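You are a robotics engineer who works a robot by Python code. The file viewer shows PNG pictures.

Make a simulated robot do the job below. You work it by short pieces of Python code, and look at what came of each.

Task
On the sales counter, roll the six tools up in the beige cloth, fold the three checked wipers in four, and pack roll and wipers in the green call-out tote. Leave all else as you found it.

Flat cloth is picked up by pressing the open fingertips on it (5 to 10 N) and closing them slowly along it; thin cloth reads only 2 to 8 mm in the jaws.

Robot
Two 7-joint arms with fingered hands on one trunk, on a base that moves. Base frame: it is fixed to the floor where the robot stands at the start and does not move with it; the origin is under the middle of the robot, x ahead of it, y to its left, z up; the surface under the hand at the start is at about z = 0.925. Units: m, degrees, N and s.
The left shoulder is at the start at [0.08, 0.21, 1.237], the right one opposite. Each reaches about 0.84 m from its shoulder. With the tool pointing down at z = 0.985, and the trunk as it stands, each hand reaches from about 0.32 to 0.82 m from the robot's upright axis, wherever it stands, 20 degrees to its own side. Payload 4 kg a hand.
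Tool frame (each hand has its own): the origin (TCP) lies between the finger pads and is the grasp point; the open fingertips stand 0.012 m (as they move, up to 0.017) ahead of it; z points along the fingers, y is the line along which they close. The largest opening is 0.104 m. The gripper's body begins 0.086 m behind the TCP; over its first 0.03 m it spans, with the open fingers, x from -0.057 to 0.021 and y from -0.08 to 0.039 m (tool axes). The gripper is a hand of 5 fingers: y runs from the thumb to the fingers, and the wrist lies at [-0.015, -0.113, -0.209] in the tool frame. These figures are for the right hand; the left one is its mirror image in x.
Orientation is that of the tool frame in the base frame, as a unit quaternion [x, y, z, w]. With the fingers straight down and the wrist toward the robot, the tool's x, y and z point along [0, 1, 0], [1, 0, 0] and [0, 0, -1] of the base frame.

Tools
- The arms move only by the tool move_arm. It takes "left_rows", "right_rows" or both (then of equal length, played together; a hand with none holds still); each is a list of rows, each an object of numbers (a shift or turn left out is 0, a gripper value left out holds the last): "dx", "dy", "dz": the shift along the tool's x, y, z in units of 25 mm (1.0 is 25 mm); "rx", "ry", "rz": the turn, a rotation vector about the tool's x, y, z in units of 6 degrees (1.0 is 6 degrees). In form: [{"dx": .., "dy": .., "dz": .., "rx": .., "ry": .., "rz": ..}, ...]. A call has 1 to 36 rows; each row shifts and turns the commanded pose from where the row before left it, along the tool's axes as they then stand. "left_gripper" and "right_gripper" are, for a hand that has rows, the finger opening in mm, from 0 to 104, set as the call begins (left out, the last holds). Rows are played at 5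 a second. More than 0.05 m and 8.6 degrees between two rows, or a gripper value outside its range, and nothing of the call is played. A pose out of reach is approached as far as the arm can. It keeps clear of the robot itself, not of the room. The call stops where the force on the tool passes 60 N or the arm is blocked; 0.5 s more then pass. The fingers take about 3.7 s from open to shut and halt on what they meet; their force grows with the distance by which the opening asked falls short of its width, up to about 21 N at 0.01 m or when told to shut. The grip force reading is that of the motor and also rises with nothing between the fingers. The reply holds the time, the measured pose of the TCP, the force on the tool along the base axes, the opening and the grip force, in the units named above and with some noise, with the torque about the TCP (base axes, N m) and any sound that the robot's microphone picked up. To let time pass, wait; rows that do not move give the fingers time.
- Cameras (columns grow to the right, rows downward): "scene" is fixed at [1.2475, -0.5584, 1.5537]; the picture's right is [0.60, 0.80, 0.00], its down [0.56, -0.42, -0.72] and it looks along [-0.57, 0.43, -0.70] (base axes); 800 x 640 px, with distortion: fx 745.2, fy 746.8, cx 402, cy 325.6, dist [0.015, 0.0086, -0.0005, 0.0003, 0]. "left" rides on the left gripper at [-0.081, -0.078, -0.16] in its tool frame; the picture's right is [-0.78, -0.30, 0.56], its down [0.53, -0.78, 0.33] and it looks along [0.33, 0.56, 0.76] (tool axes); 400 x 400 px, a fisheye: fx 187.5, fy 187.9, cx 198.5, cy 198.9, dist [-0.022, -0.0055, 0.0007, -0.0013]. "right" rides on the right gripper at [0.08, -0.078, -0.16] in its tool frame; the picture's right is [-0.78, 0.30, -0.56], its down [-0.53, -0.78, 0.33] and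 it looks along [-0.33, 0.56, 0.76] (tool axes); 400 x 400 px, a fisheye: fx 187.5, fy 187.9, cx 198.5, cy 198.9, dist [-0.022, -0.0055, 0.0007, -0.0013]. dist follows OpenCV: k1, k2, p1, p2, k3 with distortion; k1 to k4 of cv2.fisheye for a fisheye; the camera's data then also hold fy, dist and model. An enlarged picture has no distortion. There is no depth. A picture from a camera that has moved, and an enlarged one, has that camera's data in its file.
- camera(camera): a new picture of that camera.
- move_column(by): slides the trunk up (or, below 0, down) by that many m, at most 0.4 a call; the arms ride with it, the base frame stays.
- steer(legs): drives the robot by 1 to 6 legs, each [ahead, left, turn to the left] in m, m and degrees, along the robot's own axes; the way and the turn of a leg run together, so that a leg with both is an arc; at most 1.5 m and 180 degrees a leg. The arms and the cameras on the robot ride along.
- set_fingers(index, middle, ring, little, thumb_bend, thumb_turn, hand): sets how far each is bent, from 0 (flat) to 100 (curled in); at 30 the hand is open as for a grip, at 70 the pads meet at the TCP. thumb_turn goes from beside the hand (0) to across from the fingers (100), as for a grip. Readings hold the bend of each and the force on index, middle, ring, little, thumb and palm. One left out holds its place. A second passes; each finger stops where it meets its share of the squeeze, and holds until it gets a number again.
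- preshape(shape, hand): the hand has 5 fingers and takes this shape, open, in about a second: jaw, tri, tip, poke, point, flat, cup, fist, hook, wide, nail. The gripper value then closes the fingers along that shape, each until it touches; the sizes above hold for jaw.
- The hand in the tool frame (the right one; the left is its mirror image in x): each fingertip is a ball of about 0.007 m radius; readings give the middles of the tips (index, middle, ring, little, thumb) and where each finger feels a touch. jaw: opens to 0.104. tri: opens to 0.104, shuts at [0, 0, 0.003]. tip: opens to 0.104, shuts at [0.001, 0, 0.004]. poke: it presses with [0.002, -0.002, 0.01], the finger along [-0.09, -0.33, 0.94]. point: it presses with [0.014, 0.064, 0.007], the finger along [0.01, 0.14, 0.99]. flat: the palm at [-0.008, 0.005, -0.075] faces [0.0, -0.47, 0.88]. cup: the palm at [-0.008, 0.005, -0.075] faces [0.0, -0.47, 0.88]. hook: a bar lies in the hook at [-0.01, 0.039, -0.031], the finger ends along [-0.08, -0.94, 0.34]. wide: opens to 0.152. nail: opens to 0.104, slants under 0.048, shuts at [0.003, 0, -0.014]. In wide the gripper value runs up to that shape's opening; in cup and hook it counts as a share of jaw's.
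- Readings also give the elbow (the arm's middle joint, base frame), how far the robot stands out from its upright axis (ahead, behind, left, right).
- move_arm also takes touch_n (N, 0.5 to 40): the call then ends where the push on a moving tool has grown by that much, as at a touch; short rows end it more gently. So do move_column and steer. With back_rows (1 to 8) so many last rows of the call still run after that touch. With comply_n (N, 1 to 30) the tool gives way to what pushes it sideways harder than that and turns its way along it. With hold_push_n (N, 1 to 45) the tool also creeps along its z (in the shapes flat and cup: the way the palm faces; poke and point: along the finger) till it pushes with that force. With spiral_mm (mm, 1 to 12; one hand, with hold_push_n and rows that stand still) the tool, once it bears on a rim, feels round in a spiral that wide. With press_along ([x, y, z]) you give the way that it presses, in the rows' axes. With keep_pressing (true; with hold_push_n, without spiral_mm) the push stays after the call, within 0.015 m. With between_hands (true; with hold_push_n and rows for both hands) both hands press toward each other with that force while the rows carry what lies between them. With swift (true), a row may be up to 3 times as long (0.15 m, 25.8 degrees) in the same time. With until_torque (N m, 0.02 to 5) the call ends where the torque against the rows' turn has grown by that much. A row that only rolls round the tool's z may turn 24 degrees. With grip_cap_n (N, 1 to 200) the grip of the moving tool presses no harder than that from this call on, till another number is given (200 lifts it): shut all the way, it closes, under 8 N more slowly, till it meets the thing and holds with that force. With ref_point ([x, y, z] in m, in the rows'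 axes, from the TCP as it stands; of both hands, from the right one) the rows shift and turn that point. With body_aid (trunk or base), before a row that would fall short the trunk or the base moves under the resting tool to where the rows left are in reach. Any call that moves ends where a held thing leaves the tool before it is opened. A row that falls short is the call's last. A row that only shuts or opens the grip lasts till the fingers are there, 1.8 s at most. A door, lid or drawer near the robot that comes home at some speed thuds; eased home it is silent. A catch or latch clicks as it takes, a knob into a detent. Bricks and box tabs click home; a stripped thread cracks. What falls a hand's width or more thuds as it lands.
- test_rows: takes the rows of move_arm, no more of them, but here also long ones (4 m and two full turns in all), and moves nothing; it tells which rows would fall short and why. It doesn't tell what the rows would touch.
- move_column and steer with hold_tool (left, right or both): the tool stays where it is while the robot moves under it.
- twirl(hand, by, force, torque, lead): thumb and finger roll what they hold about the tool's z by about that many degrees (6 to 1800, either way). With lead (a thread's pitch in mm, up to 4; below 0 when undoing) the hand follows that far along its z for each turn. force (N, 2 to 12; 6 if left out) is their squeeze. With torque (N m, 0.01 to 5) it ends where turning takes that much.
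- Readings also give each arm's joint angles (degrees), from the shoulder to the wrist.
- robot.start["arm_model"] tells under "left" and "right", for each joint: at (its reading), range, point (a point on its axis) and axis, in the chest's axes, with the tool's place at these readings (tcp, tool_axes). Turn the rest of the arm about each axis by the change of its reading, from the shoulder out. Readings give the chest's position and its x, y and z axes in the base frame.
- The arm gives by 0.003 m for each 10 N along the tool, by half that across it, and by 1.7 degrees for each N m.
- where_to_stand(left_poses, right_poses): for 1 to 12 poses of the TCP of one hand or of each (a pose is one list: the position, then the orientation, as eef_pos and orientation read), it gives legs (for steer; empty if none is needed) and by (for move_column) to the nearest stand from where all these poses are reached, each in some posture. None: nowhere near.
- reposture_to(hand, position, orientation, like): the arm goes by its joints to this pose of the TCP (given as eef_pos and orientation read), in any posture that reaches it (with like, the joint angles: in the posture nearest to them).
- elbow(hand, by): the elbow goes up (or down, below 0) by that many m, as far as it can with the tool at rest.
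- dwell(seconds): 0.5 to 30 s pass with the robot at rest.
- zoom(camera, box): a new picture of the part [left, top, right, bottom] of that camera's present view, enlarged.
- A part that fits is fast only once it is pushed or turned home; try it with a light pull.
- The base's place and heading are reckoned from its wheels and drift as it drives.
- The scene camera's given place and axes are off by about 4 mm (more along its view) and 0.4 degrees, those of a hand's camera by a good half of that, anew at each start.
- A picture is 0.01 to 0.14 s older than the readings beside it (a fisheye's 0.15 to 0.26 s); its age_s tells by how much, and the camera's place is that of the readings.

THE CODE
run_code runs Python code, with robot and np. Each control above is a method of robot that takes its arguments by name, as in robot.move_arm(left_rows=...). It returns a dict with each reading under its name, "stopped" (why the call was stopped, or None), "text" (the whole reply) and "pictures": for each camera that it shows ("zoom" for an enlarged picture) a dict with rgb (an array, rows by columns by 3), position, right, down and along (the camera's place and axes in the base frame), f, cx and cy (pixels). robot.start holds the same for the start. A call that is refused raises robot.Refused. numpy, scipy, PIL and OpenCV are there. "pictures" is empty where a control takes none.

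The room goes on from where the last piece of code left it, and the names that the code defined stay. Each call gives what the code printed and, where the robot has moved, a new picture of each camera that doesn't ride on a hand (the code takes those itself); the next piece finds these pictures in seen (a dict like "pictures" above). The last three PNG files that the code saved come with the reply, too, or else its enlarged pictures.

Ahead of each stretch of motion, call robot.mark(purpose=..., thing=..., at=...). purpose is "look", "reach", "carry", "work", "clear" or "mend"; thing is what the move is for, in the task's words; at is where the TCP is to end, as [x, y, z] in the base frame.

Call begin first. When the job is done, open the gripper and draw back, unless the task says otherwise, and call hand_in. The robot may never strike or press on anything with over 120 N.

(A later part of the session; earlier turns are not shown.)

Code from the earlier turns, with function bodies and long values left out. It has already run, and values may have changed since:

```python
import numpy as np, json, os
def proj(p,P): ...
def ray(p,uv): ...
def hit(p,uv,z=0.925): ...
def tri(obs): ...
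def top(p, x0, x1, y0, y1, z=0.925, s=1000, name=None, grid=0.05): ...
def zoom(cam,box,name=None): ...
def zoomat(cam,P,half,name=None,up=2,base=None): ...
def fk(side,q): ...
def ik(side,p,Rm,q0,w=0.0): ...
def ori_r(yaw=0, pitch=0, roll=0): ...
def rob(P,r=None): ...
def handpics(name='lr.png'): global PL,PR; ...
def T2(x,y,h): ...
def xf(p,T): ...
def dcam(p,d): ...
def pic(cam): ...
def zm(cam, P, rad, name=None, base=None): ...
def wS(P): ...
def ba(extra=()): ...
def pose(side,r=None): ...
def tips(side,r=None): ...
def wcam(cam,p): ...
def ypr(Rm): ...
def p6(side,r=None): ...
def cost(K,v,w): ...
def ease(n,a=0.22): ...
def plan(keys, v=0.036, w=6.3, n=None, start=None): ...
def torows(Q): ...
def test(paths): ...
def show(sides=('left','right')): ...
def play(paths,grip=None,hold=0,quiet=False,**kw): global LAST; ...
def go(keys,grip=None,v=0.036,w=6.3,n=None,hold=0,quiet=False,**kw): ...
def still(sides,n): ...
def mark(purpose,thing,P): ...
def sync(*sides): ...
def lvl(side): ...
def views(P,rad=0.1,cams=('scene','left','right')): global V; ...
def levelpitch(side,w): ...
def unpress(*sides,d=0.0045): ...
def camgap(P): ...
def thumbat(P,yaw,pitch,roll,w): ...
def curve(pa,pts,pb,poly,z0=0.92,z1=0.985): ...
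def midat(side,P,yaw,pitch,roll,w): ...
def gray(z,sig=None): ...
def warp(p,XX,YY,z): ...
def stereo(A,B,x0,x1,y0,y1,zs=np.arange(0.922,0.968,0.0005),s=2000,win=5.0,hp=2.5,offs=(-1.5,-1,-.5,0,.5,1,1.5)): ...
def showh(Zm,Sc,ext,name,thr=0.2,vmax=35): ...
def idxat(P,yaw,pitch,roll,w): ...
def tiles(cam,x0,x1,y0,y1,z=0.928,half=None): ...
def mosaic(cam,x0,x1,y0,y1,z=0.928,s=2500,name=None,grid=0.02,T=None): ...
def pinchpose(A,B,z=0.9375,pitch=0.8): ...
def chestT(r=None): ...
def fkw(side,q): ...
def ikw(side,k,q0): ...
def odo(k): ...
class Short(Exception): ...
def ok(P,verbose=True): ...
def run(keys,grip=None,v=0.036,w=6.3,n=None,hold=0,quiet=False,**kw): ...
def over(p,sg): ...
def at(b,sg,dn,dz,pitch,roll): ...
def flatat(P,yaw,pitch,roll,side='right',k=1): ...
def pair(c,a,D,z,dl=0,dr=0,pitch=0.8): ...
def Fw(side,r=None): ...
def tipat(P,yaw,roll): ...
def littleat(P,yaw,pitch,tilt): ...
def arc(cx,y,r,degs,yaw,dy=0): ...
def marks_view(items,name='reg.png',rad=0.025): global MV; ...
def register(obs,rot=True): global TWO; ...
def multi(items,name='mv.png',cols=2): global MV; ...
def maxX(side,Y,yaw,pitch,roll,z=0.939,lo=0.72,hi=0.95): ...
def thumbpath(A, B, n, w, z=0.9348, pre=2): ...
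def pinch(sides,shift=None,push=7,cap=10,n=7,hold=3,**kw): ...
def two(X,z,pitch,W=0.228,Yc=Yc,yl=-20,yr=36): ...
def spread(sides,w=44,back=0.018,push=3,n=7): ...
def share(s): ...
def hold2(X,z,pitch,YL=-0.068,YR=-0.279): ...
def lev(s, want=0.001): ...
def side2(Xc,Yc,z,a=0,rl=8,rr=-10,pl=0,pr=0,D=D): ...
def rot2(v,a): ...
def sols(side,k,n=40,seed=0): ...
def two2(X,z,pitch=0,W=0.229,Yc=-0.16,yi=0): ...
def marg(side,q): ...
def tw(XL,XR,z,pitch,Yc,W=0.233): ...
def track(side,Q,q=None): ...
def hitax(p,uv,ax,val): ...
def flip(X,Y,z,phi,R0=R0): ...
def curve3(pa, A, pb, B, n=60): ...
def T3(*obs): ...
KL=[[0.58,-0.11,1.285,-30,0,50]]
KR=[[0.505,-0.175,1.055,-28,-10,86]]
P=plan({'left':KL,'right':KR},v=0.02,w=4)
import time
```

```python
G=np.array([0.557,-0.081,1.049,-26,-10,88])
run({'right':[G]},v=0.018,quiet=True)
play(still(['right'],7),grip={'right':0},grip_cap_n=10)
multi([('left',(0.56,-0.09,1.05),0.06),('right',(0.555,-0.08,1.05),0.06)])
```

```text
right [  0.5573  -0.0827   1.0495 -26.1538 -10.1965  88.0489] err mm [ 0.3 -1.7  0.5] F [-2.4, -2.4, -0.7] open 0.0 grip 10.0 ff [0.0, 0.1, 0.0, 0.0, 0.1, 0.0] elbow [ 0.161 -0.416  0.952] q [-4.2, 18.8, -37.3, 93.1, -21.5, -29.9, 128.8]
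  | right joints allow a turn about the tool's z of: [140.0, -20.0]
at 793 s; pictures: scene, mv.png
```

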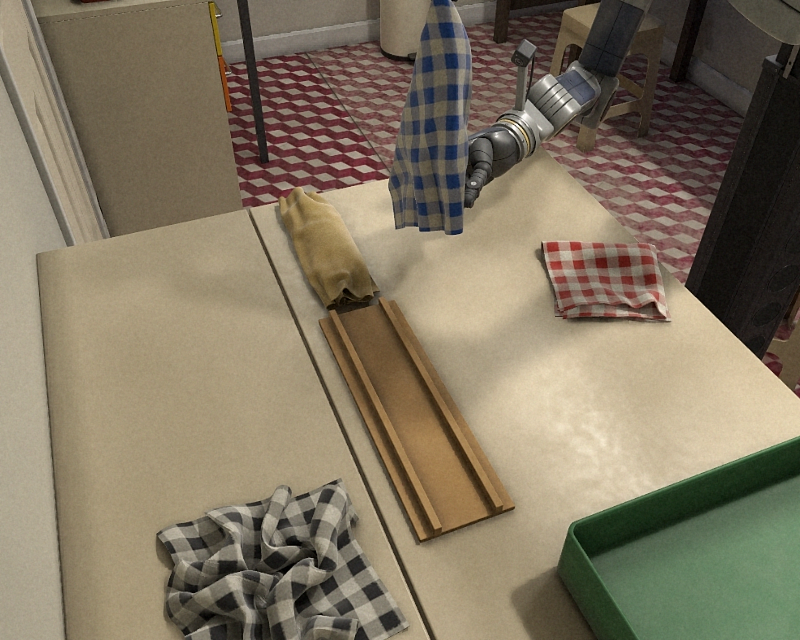

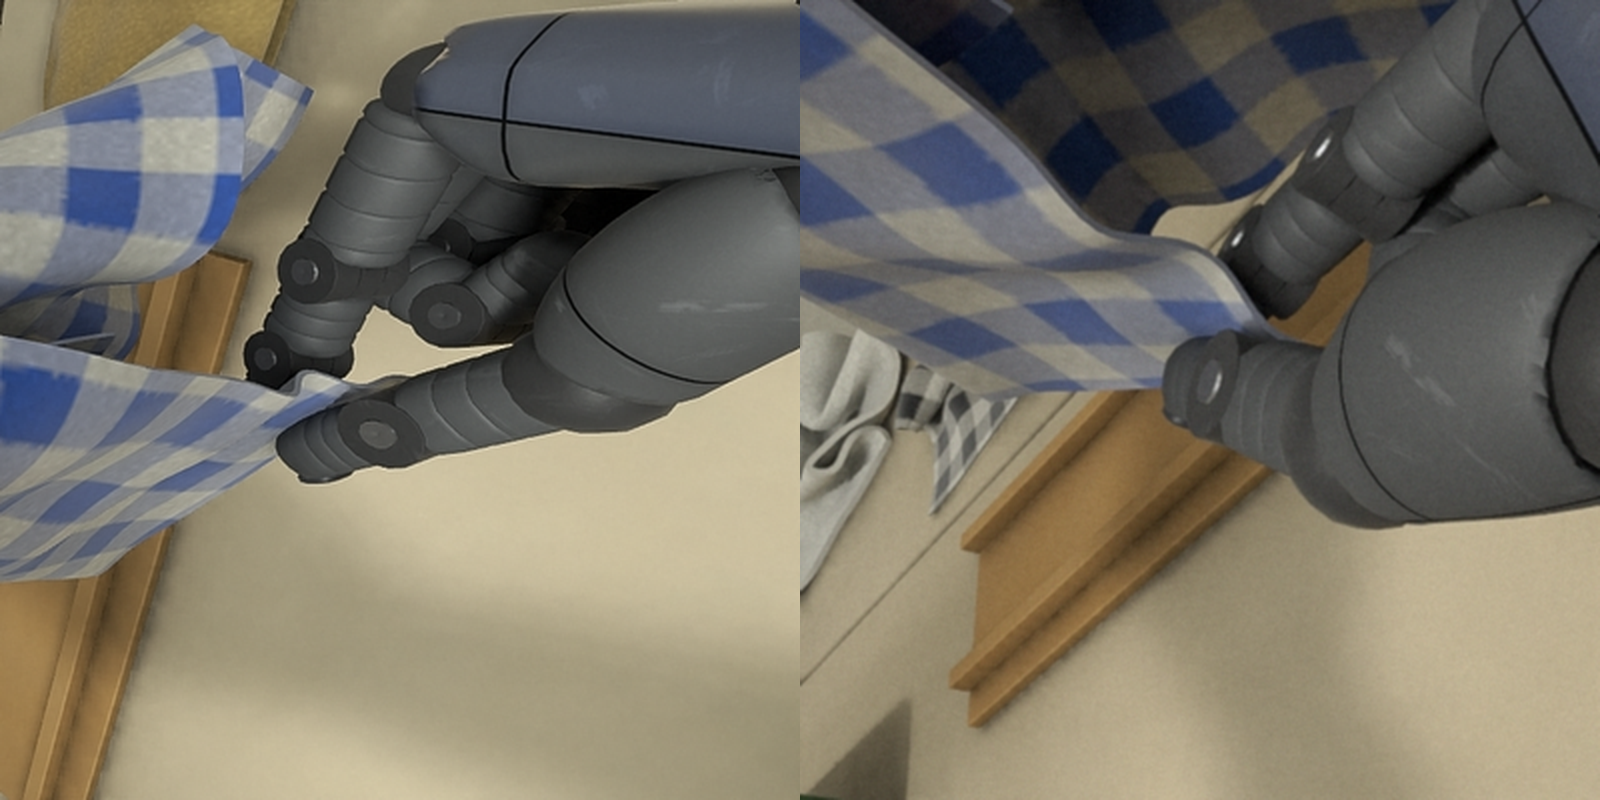

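```python
KR=[[0.565,-0.16,1.10,-18,-5,65],[0.575,-0.215,1.19,-8,2,32],[0.58,-0.21,1.28,0,6,5],[0.58,-0.19,1.32,0,8,-10]]
KL=[[0.58,-0.05,1.275,-24,0,32],[0.575,-0.005,1.23,-12,0,10],[0.57,-0.03,1.16,2,0,-15],[0.565,-0.07,1.13,10,0,-32]]
P=plan({'left':KL,'right':KR},v=0.03); print(ok(P),camgap(P),np.round(np.linalg.norm(P['left'][:,:3]-P['right'][:,:3],axis=1),3))
q=track('right',P['right'][::4]); q=track('left',P['left'][::4])
```

```text
True [0.181 0.178 0.172 0.166 0.16  0.155 0.152 0.148 0.145 0.143 0.14  0.136 0.129 0.119 0.113 0.114 0.12  0.127 0.132 0.135 0.139 0.142 0.144] [0.239 0.236 0.23  0.223 0.216 0.211 0.208 0.206 0.207 0.21  0.214 0.216 0.214 0.209 0.205 0.205 0.21  0.217 0.221 0.223 0.224 0.225 0.225]
[  0.557  -0.081   1.049 -26.    -10.     88.   ] e 0.0 q [ -4.  19. -37.  92. -21. -29. 129.] elb [ 0.16 -0.42  0.95] wr [ 0.36 -0.22  1.06]
[  0.561  -0.125   1.073 -21.984  -7.552  76.804] e 0.0 q [ 12.  26. -46. 100.   8. -43.  99.] elb [ 0.19 -0.45  0.97] wr [ 0.38 -0.28  1.12]
[  0.568  -0.183   1.125 -14.916  -2.827  55.199] e 0.0 q [ 20.  48. -45. 102.  33. -71.  79.] elb [ 0.27 -0.49  1.03] wr [ 0.42 -0.33  1.24]
[ 0.575 -0.215  1.187 -8.265  1.844 32.886] e 0.0 q [ 17.  72. -43.  92.  44. -90.  67.] elb [ 0.34 -0.51  1.13] wr [ 0.44 -0.32  1.35]
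[ 0.58  -0.212  1.264 -0.582  5.29  10.134] e 0.02 q [   5.   91.  -41.   75.   41. -104.   49.] elb [ 0.38 -0.45  1.23] wr [ 0.45 -0.26  1.46]
[ 0.58  -0.195  1.313  0.     7.627 -7.077] e 0.0 q [  -5.  105.  -51.   60.   37. -109.   41.] elb [ 0.37 -0.4   1.31] wr [ 0.44 -0.18  1.51]
[  0.58   -0.11    1.285 -30.      0.     50.   ] e 0.0 q [  14.  110.  -72.   82.   48. -100.   10.] elb [0.35 0.1  1.34] wr [ 0.41 -0.18  1.43]
[  0.58   -0.077   1.282 -27.325   0.     40.92 ] e 0.0 q [  20.  108.  -66.   82.   53. -100.   10.] elb [0.34 0.13 1.33] wr [ 0.42 -0.14  1.45]
[  0.579  -0.032   1.266 -20.876   0.     25.428] e 0.0 q [  28.  103.  -58.   80.   58. -100.   13.] elb [0.33 0.16 1.3 ] wr [ 0.45 -0.06  1.46]
[  0.575  -0.005   1.232 -12.379   0.     10.684] e 0.0 q [  34.   95.  -53.   82.   61. -100.   21.] elb [0.32 0.19 1.26] wr [ 0.46 -0.    1.44]
[ 0.571 -0.023  1.173 -0.766  0.    -9.774] e 0.0 q [ 37.  81. -50.  88.  59. -95.  39.] elb [0.31 0.2  1.18] wr [0.46 0.03 1.38]
[  0.566  -0.06    1.135   8.424   0.    -28.443] e 0.0 q [ 39.  67. -49.  98.  54. -87.  55.] elb [0.28 0.19 1.11] wr [0.44 0.04 1.31]
at 793 s; pictures: scene
```

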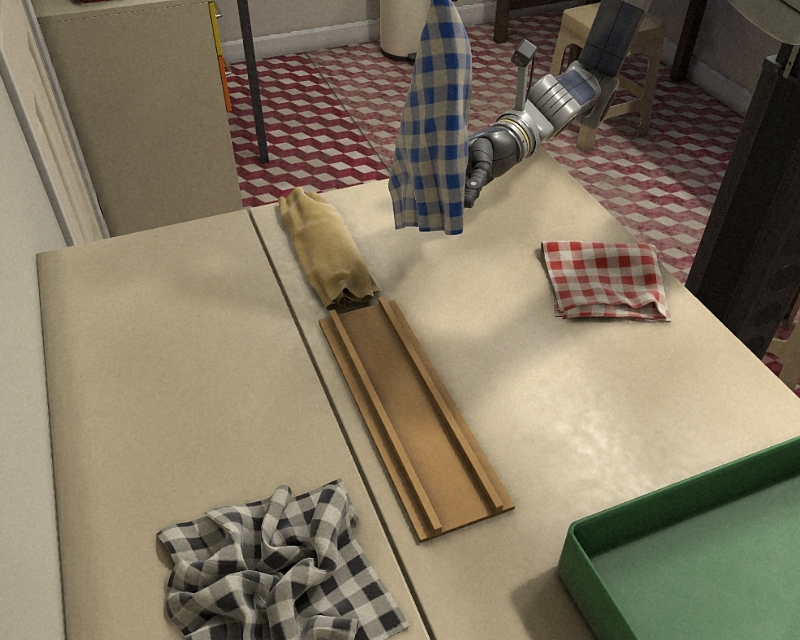

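```python
KR=[[0.565,-0.16,1.10,-18,-3,65],[0.575,-0.215,1.19,-8,6,32],[0.58,-0.21,1.28,0,13,5],[0.58,-0.19,1.32,0,18,-8]]
mark('carry','blue checked wiper',KR[-1])
run({'left':KL,'right':KR},v=0.03,hold=1)
multi([('scene',(0.58,-0.13,1.13),0.18),('left',(0.58,-0.13,1.15),0.15),('right',(0.58,-0.13,1.15),0.17)])
```

```text
left [  0.5649  -0.07     1.1297  10.0067  -0.0768 -31.2483] err mm [-0.1 -0.  -0.3] F [0.8, 1.7, -0.1] open 0.0 grip 10.5 ff [0.1, 0.0, 0.0, 0.0, 0.0, 0.0] elbow [0.274 0.189 1.1  ] q [39.5, 64.5, -49.3, 100.0, 52.4, -85.3, 58.0]
right [ 0.5815 -0.1931  1.3197 -0.2391 17.5399 -7.5484] err mm [ 1.5 -3.1 -0.3] F [-0.4, -0.9, 1.2] open 0.0 grip 9.5 ff [0.0, 0.0, 0.0, 0.0, 0.0, 0.0] elbow [ 0.368 -0.429  1.322] q [0.1, 107.6, -59.6, 69.8, 40.4, -104.5, 49.9]
  | left joints allow a turn about the tool's z of: [150.0, -140.0]
  | right joints allow a turn about the tool's z of: [30.0, -100.0]
at 798 s; pictures: scene, mv.png
```

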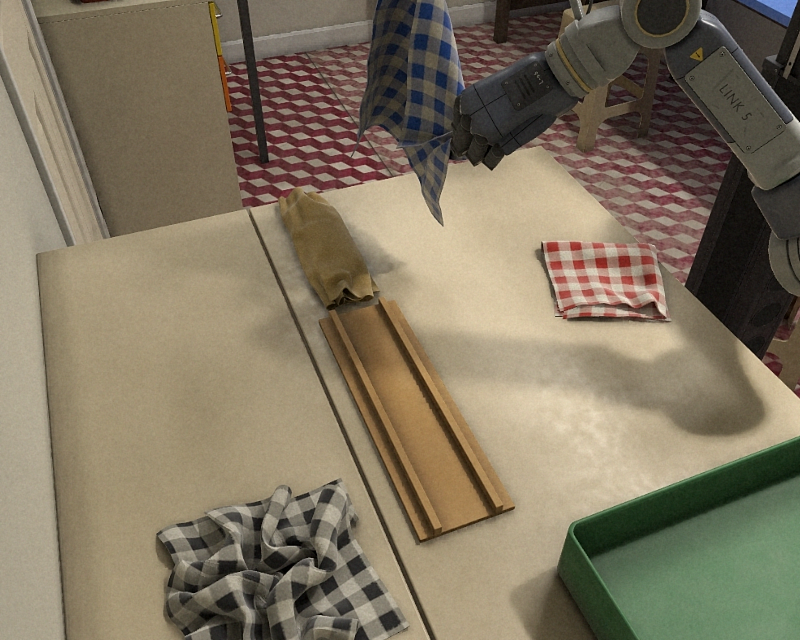

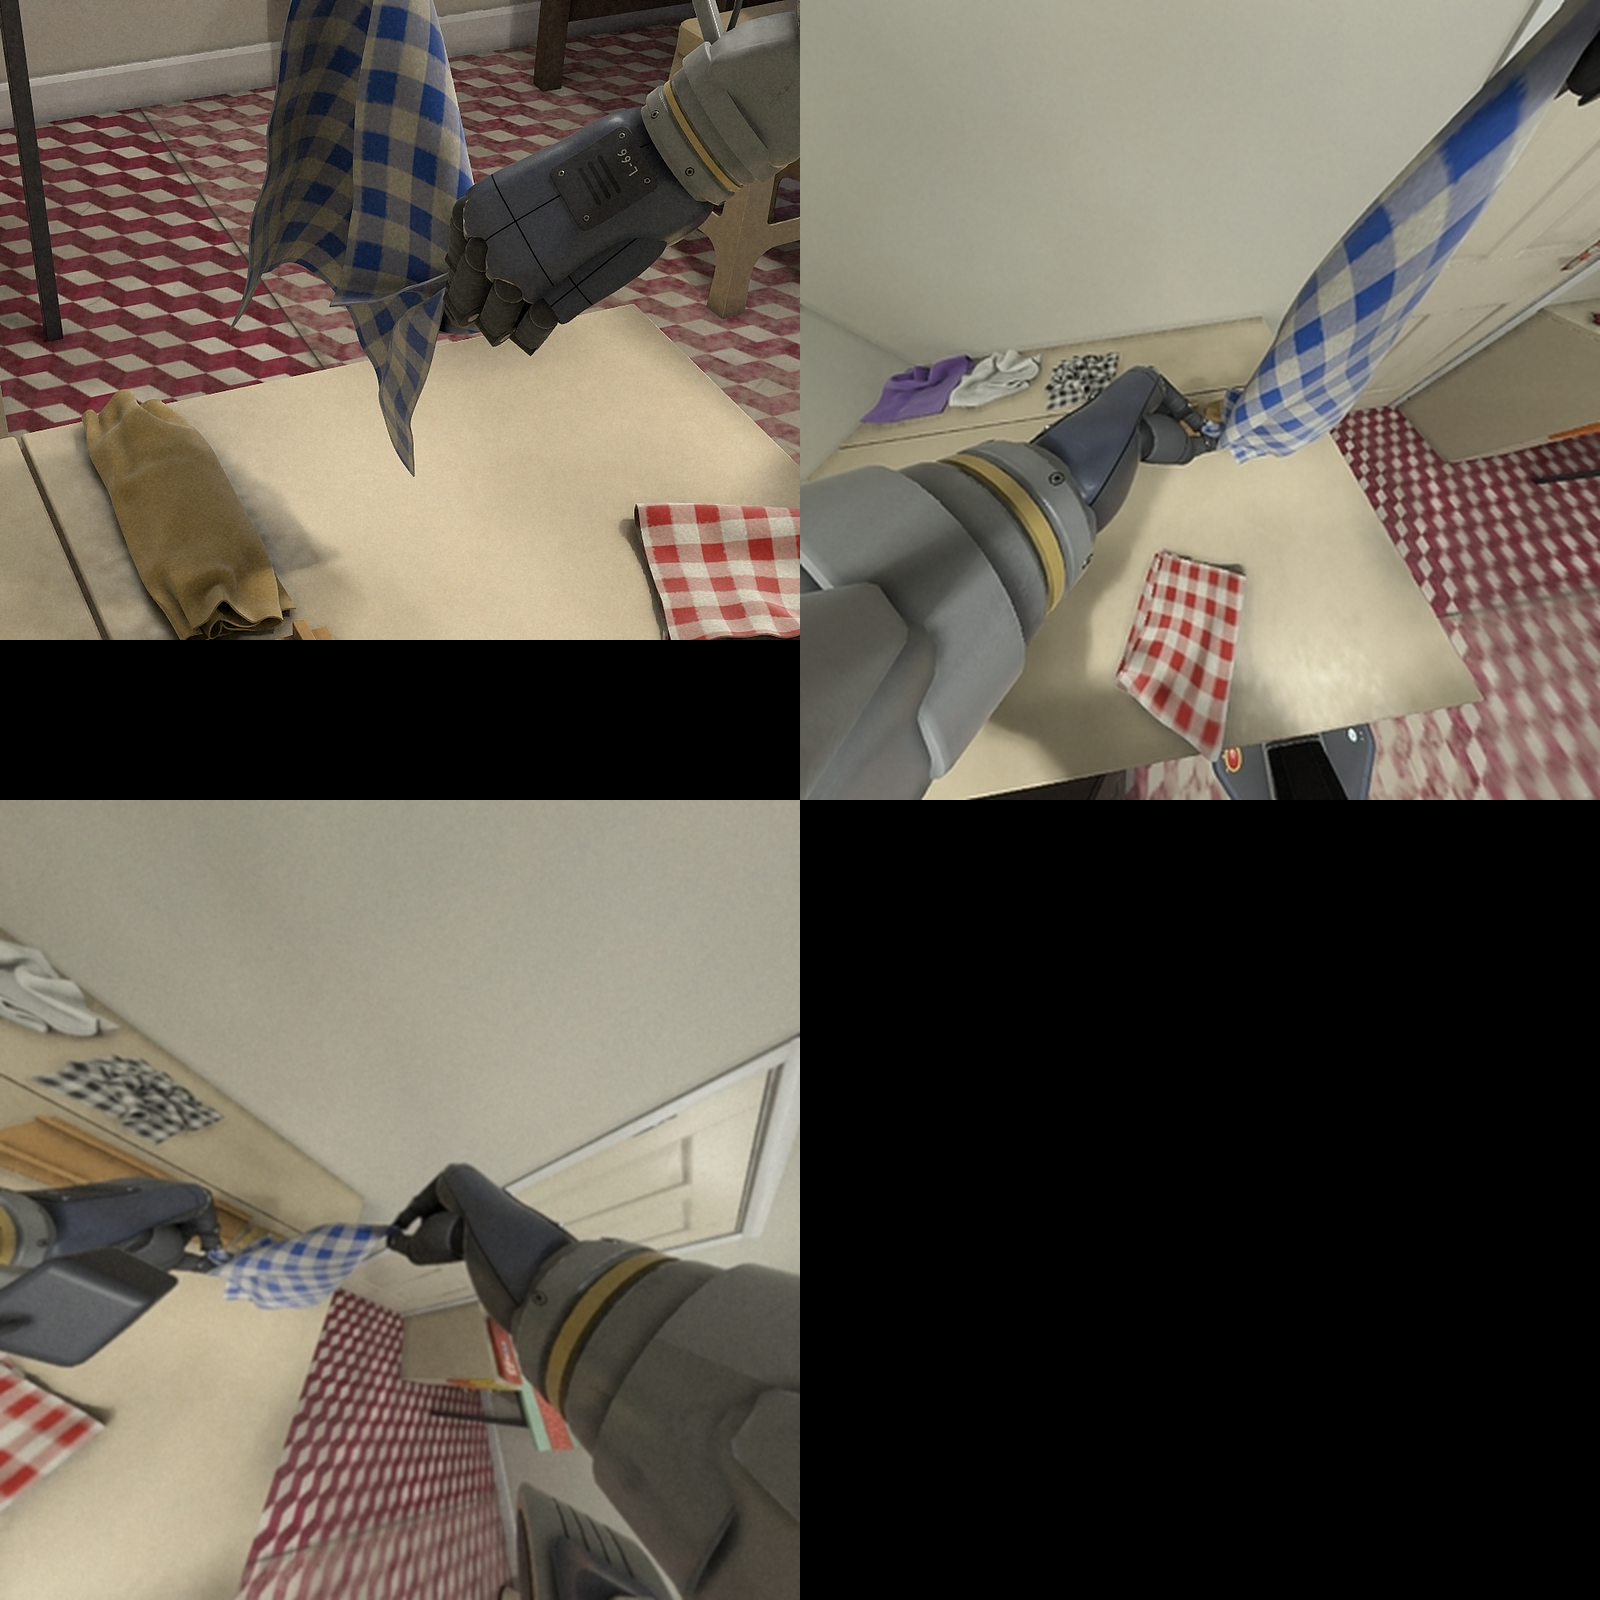

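```python
KL=[[0.562,-0.055,1.125,12,0,-42],[0.555,-0.04,1.10,16,0,-65],[0.55,-0.04,1.08,20,0,-82]]
KR=[[0.58,-0.19,1.32,12,17,-8],[0.58,-0.185,1.32,38,14,-10],[0.58,-0.18,1.32,60,12,-12]]
P=plan({'left':KL,'right':KR},v=0.03,w=5); P={s:np.vstack([Q[:1],Q[:1],Q]) for s,Q in P.items()}
assert ok(P); print(camgap(P).min())
mark('reach','blue checked wiper',[0.58,-0.15,1.07])
play(P,grip={'left':28},hold=5)
multi([('scene',(0.58,-0.18,1.10),0.14),('left',(0.58,-0.18,1.10),0.12),('right',(0.58,-0.18,1.10),0.12)])
```

```text
0.131
left [  0.5495  -0.0391   1.0798  19.8914   0.1007 -81.4804] err mm [-0.5  0.9 -0.2] F [-0.2, 0.7, -0.1] open 0.0288 grip 0.1 ff [0.0, 0.0, 0.0, 0.1, 0.1, 0.1] elbow [0.109 0.081 0.95 ] q [57.0, 17.3, -43.1, 103.3, 70.8, -52.1, 34.5]
right [  0.5818  -0.1835   1.3196  59.6154  12.3972 -11.7877] err mm [ 1.8 -3.5 -0.4] F [-0.6, 0.0, -0.1] open 0.0 grip 10.0 ff [0.0, 0.1, 0.1, 0.1, 0.1, 0.1] elbow [ 0.37  -0.474  1.275] q [9.6, 99.4, -41.5, 64.8, 71.4, -86.9, -11.3]
  | left joints allow a turn about the tool's z of: [180.0, -160.0]
  | right joints allow a turn about the tool's z of: [100.0, -50.0]
at 807 s; pictures: scene, mv.png
```

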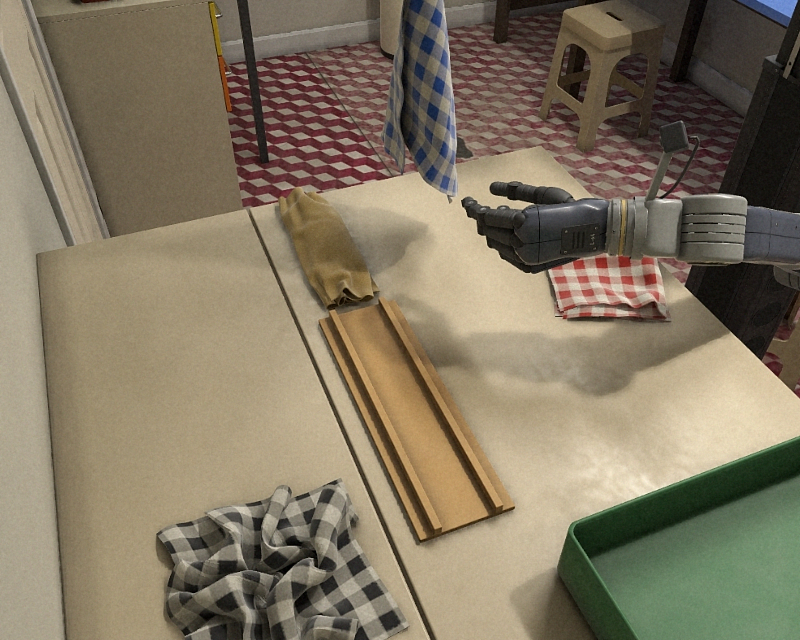

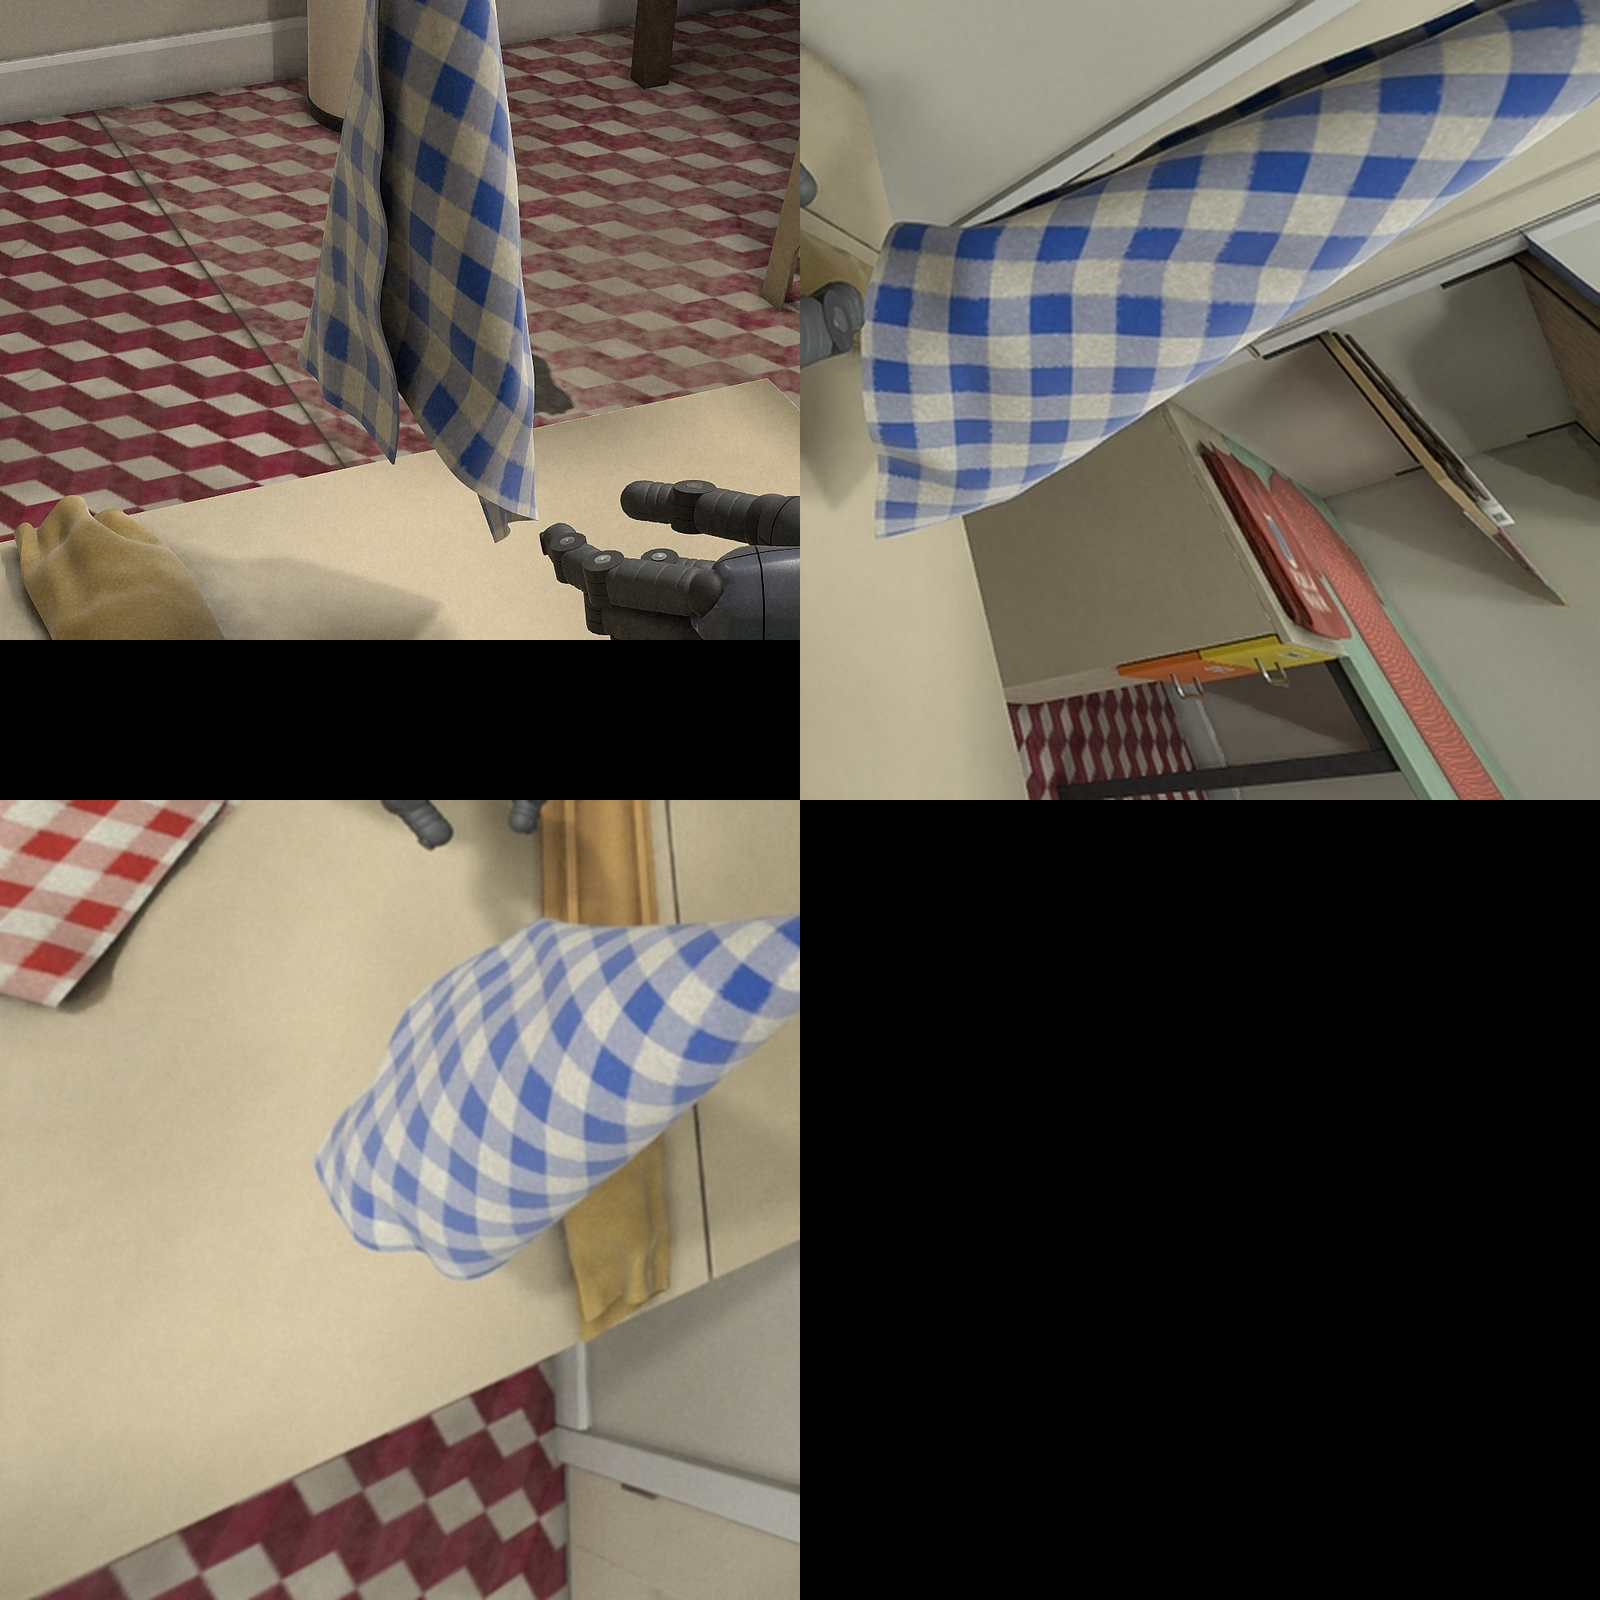

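```python
KR=[[0.60,-0.185,1.325,62,0,-62]]
P=plan({'right':KR},v=0.03,w=5); print(ok(P)); track('right',P['right'][::4])
mark('work','blue checked wiper',KR[-1])
run({'right':KR},v=0.03,w=5,hold=4)
multi([('scene',(0.60,-0.18,1.10),0.12),('left',(0.60,-0.18,1.10),0.12),('right',(0.60,-0.18,1.10),0.12)])
```

```text
True
[  0.58  -0.18   1.32  60.    12.   -12.  ] e 0.0 q [  9. 100. -42.  64.  71. -87. -12.] elb [ 0.37 -0.47  1.28] wr [ 0.48 -0.3   1.5 ]
[  0.585  -0.181   1.321  60.536   8.782 -25.41 ] e 0.0 q [  9. 102. -48.  69.  64. -86. -12.] elb [ 0.37 -0.47  1.29] wr [ 0.45 -0.27  1.5 ]
[  0.593  -0.183   1.323  61.278   4.331 -43.954] e 0.0 q [  9. 104. -56.  76.  54. -84. -13.] elb [ 0.37 -0.47  1.3 ] wr [ 0.41 -0.23  1.48]
[  0.599  -0.185   1.325  61.945   0.328 -60.633] e 0.0 q [  9. 105. -64.  83.  44. -82. -14.] elb [ 0.36 -0.47  1.31] wr [ 0.39 -0.2   1.44]
right [  0.6018  -0.1881   1.325   61.5825   0.1881 -61.6875] err mm [ 1.8 -3.1  0. ] F [-3.4, -2.2, -0.7] open 0.0 grip 10.0 ff [0.0, 0.0, 0.1, 0.0, 0.0, 0.0] elbow [ 0.362 -0.478  1.314] q [9.6, 105.6, -65.4, 83.6, 43.6, -81.4, -13.7]
  | right joints allow a turn about the tool's z of: [170.0, -30.0]
at 814 s; pictures: scene, mv.png
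```

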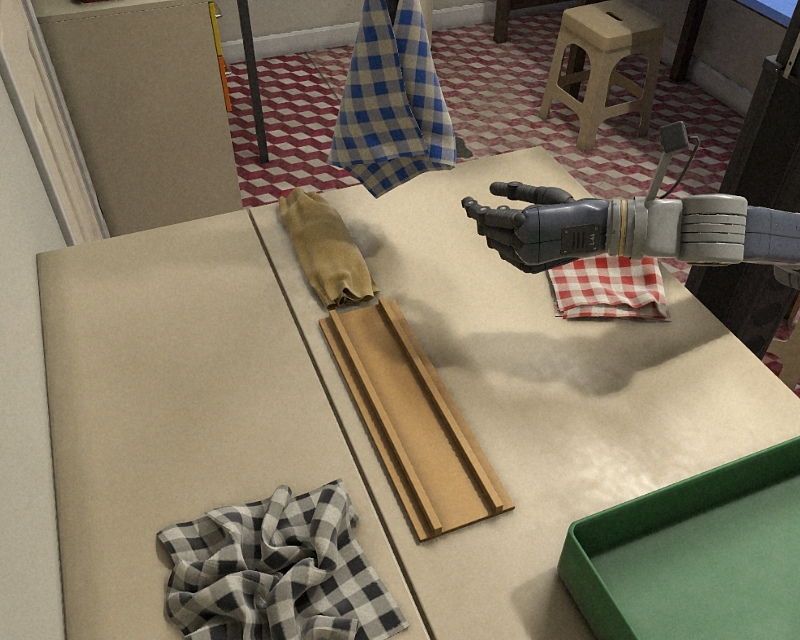

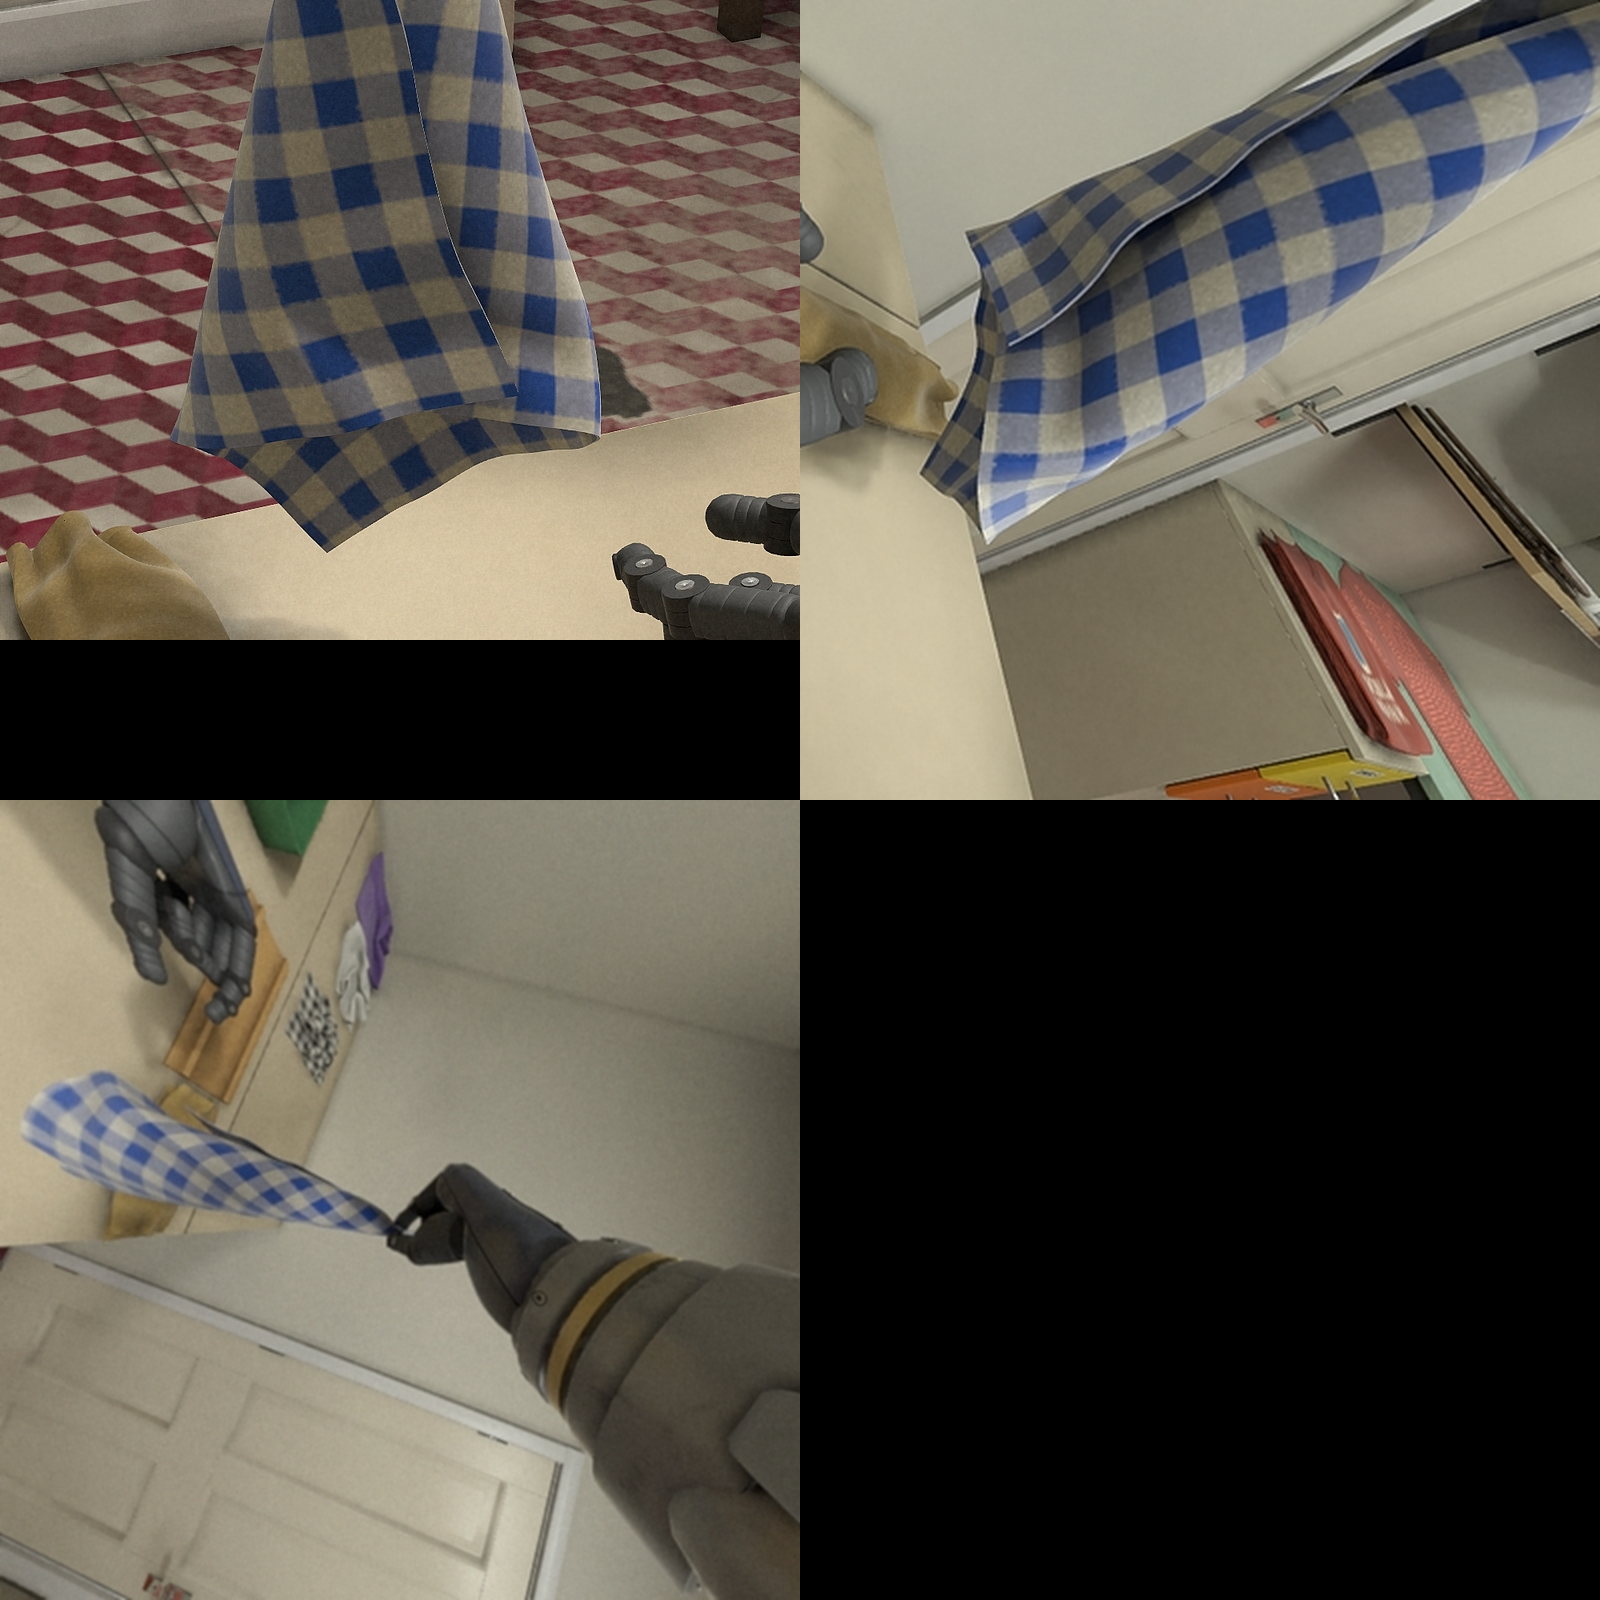

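```python
multi([('scene',(0.585,-0.16,1.08),0.07),('left',(0.585,-0.16,1.09),0.06),('right',(0.585,-0.16,1.09),0.07)])
```

```text
at 818 s; pictures: mv.png
```

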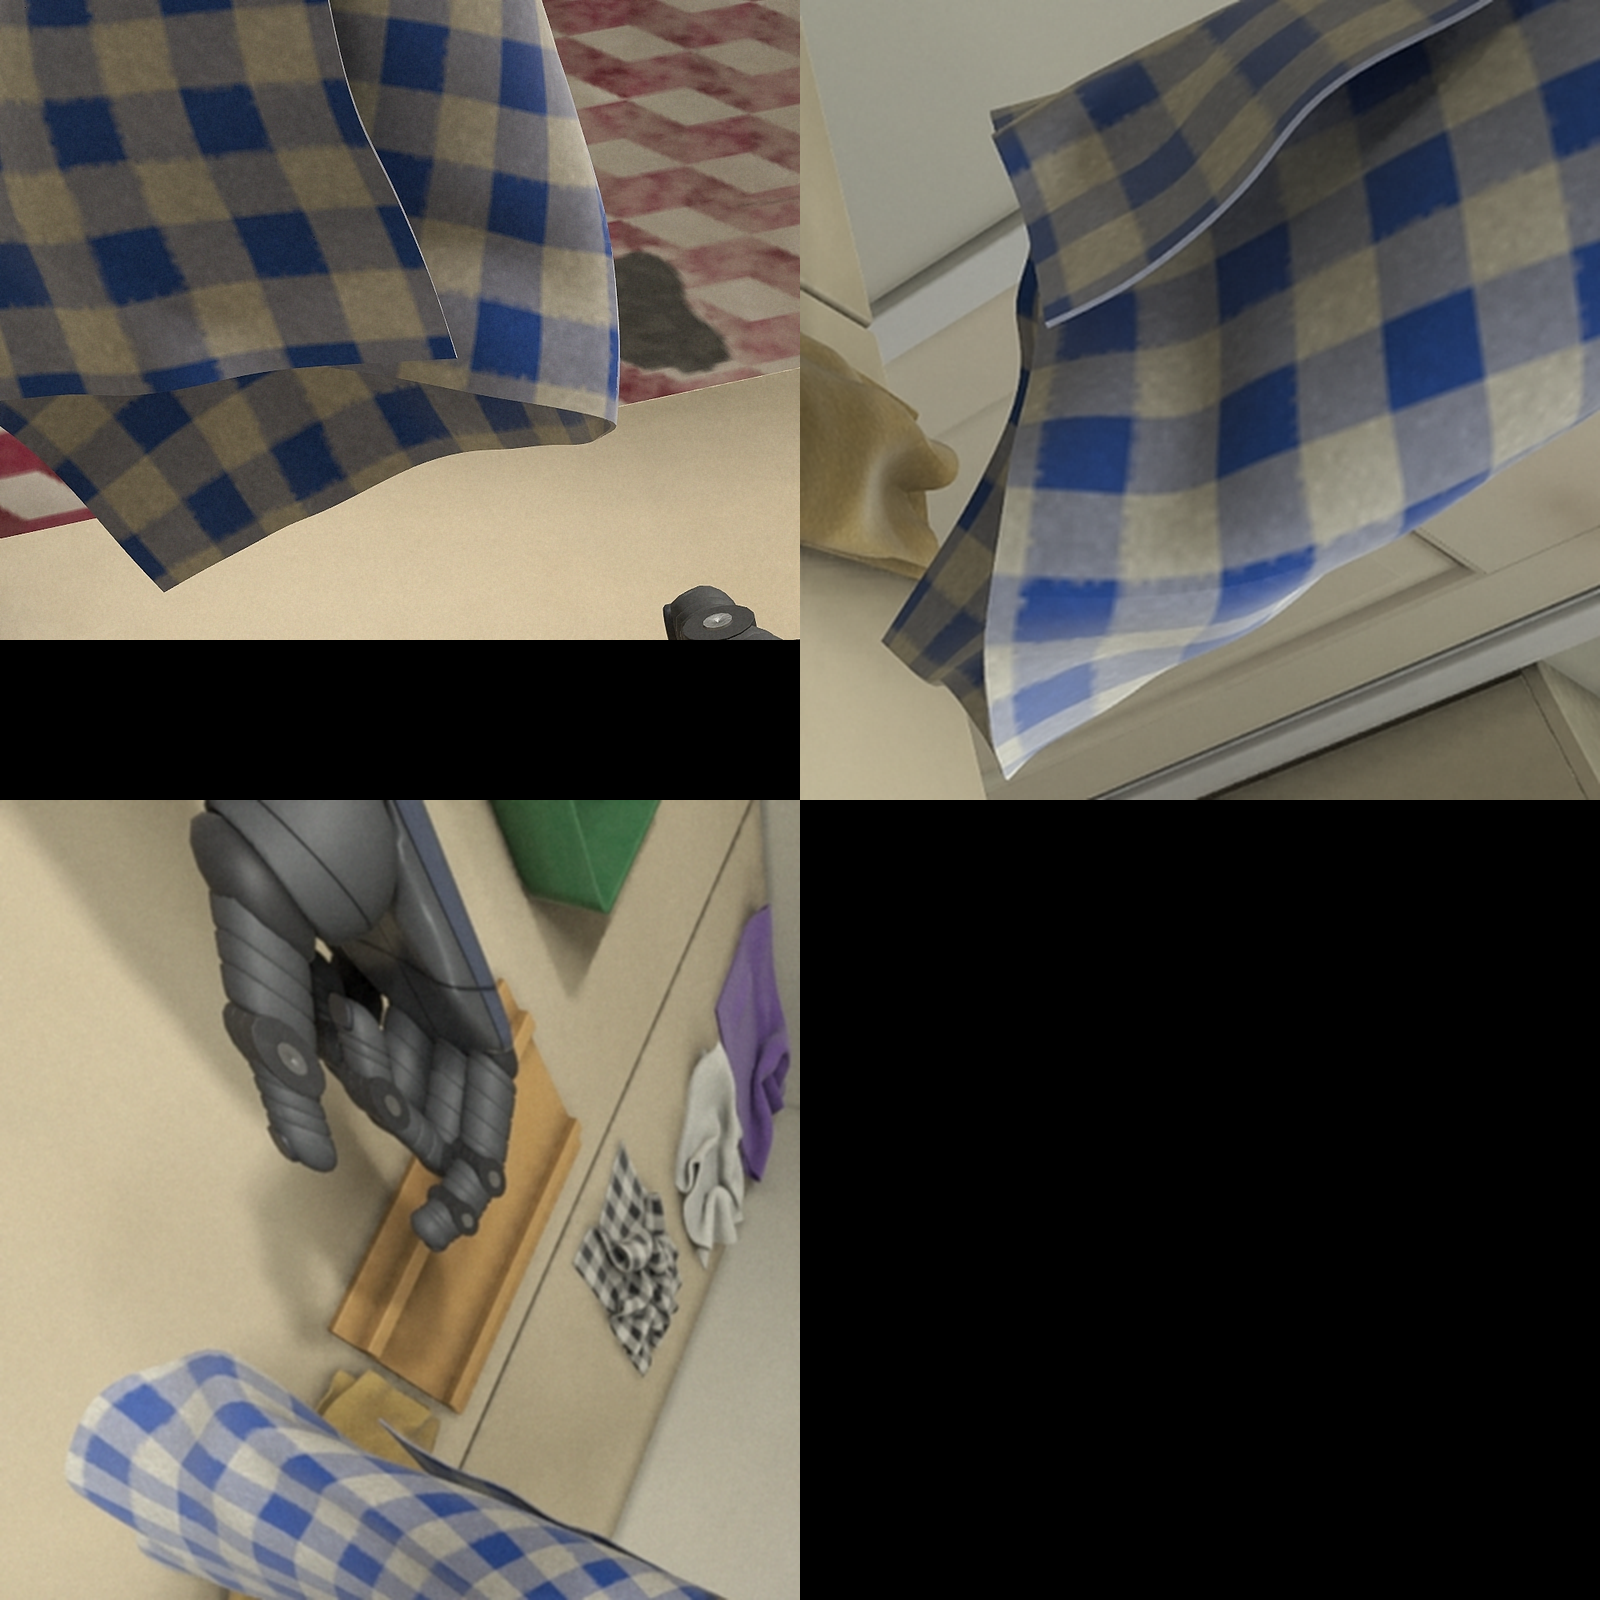

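```python
print('D',T3((456,357),(1046,325),(380,1420)))
curve3(MV[0],[(425,265),(385,175),(345,70)],MV[1],[(246,325),(330,283),(420,215),(500,115),(600,45),(690,0)])
curve3(MV[0],[(380,363),(300,367),(200,383),(100,397)],MV[1],[(246,325),(232,262),(215,195),(192,130)])
print('inner bottom edge')
curve3(MV[0],[(400,370),(470,385),(540,402),(615,422)],MV[1],[(240,320),(225,400),(205,490),(190,600),(190,690),(208,778)])
```

```text
D (array([ 0.5819, -0.1343,  1.0848]), array([0.9, 0.7, 1. ]))
(425, 265) [([0.587, -0.143, 1.103], [347.0, 270.0])]
(385, 175) [([0.595, -0.146, 1.123], [444.0, 185.0])]
(345, 70) [([0.603, -0.148, 1.147], [555.0, 76.0])]
(380, 363) [([0.601, -0.132, 1.089], [222.0, 222.0])]
(300, 367) [([0.613, -0.148, 1.081], [224.0, 232.0])]
(200, 383) [([0.634, -0.15, 1.08], [201.0, 156.0])]
(100, 397) [([0.653, -0.161, 1.075], [192.0, 130.0])]
inner bottom edge
(400, 370) [([0.589, -0.149, 1.074], [234.0, 352.0])]
(470, 385) [([0.575, -0.144, 1.07], [221.0, 419.0])]
(540, 402) [([0.56, -0.14, 1.066], [204.0, 497.0])]
(615, 422) [([0.541, -0.142, 1.055], [190.0, 635.0])]
at 818 s; pictures: none, as the robot has not moved
```

```python
KR=[[0.59,-0.18,1.325,68,15,-22]]
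run({'right':KR},v=0.03,w=4.5,hold=5)
time.sleep(3.7)
multi([('scene',(0.60,-0.17,1.09),0.10),('left',(0.60,-0.17,1.10),0.10),('right',(0.60,-0.17,1.10),0.10)])
```

```text
right [  0.5922  -0.1835   1.3249  67.6489  15.1729 -21.8103] err mm [ 2.2 -3.5 -0.1] F [-1.5, -1.8, -0.7] open 0.0 grip 9.6 ff [0.0, 0.0, 0.0, 0.0, 0.0, 0.0] elbow [ 0.368 -0.487  1.269] q [12.2, 97.9, -42.9, 68.9, 71.6, -80.7, -19.7]
  | right joints allow a turn about the tool's z of: [110.0, -50.0]
at 826 s; pictures: scene, mv.png
```

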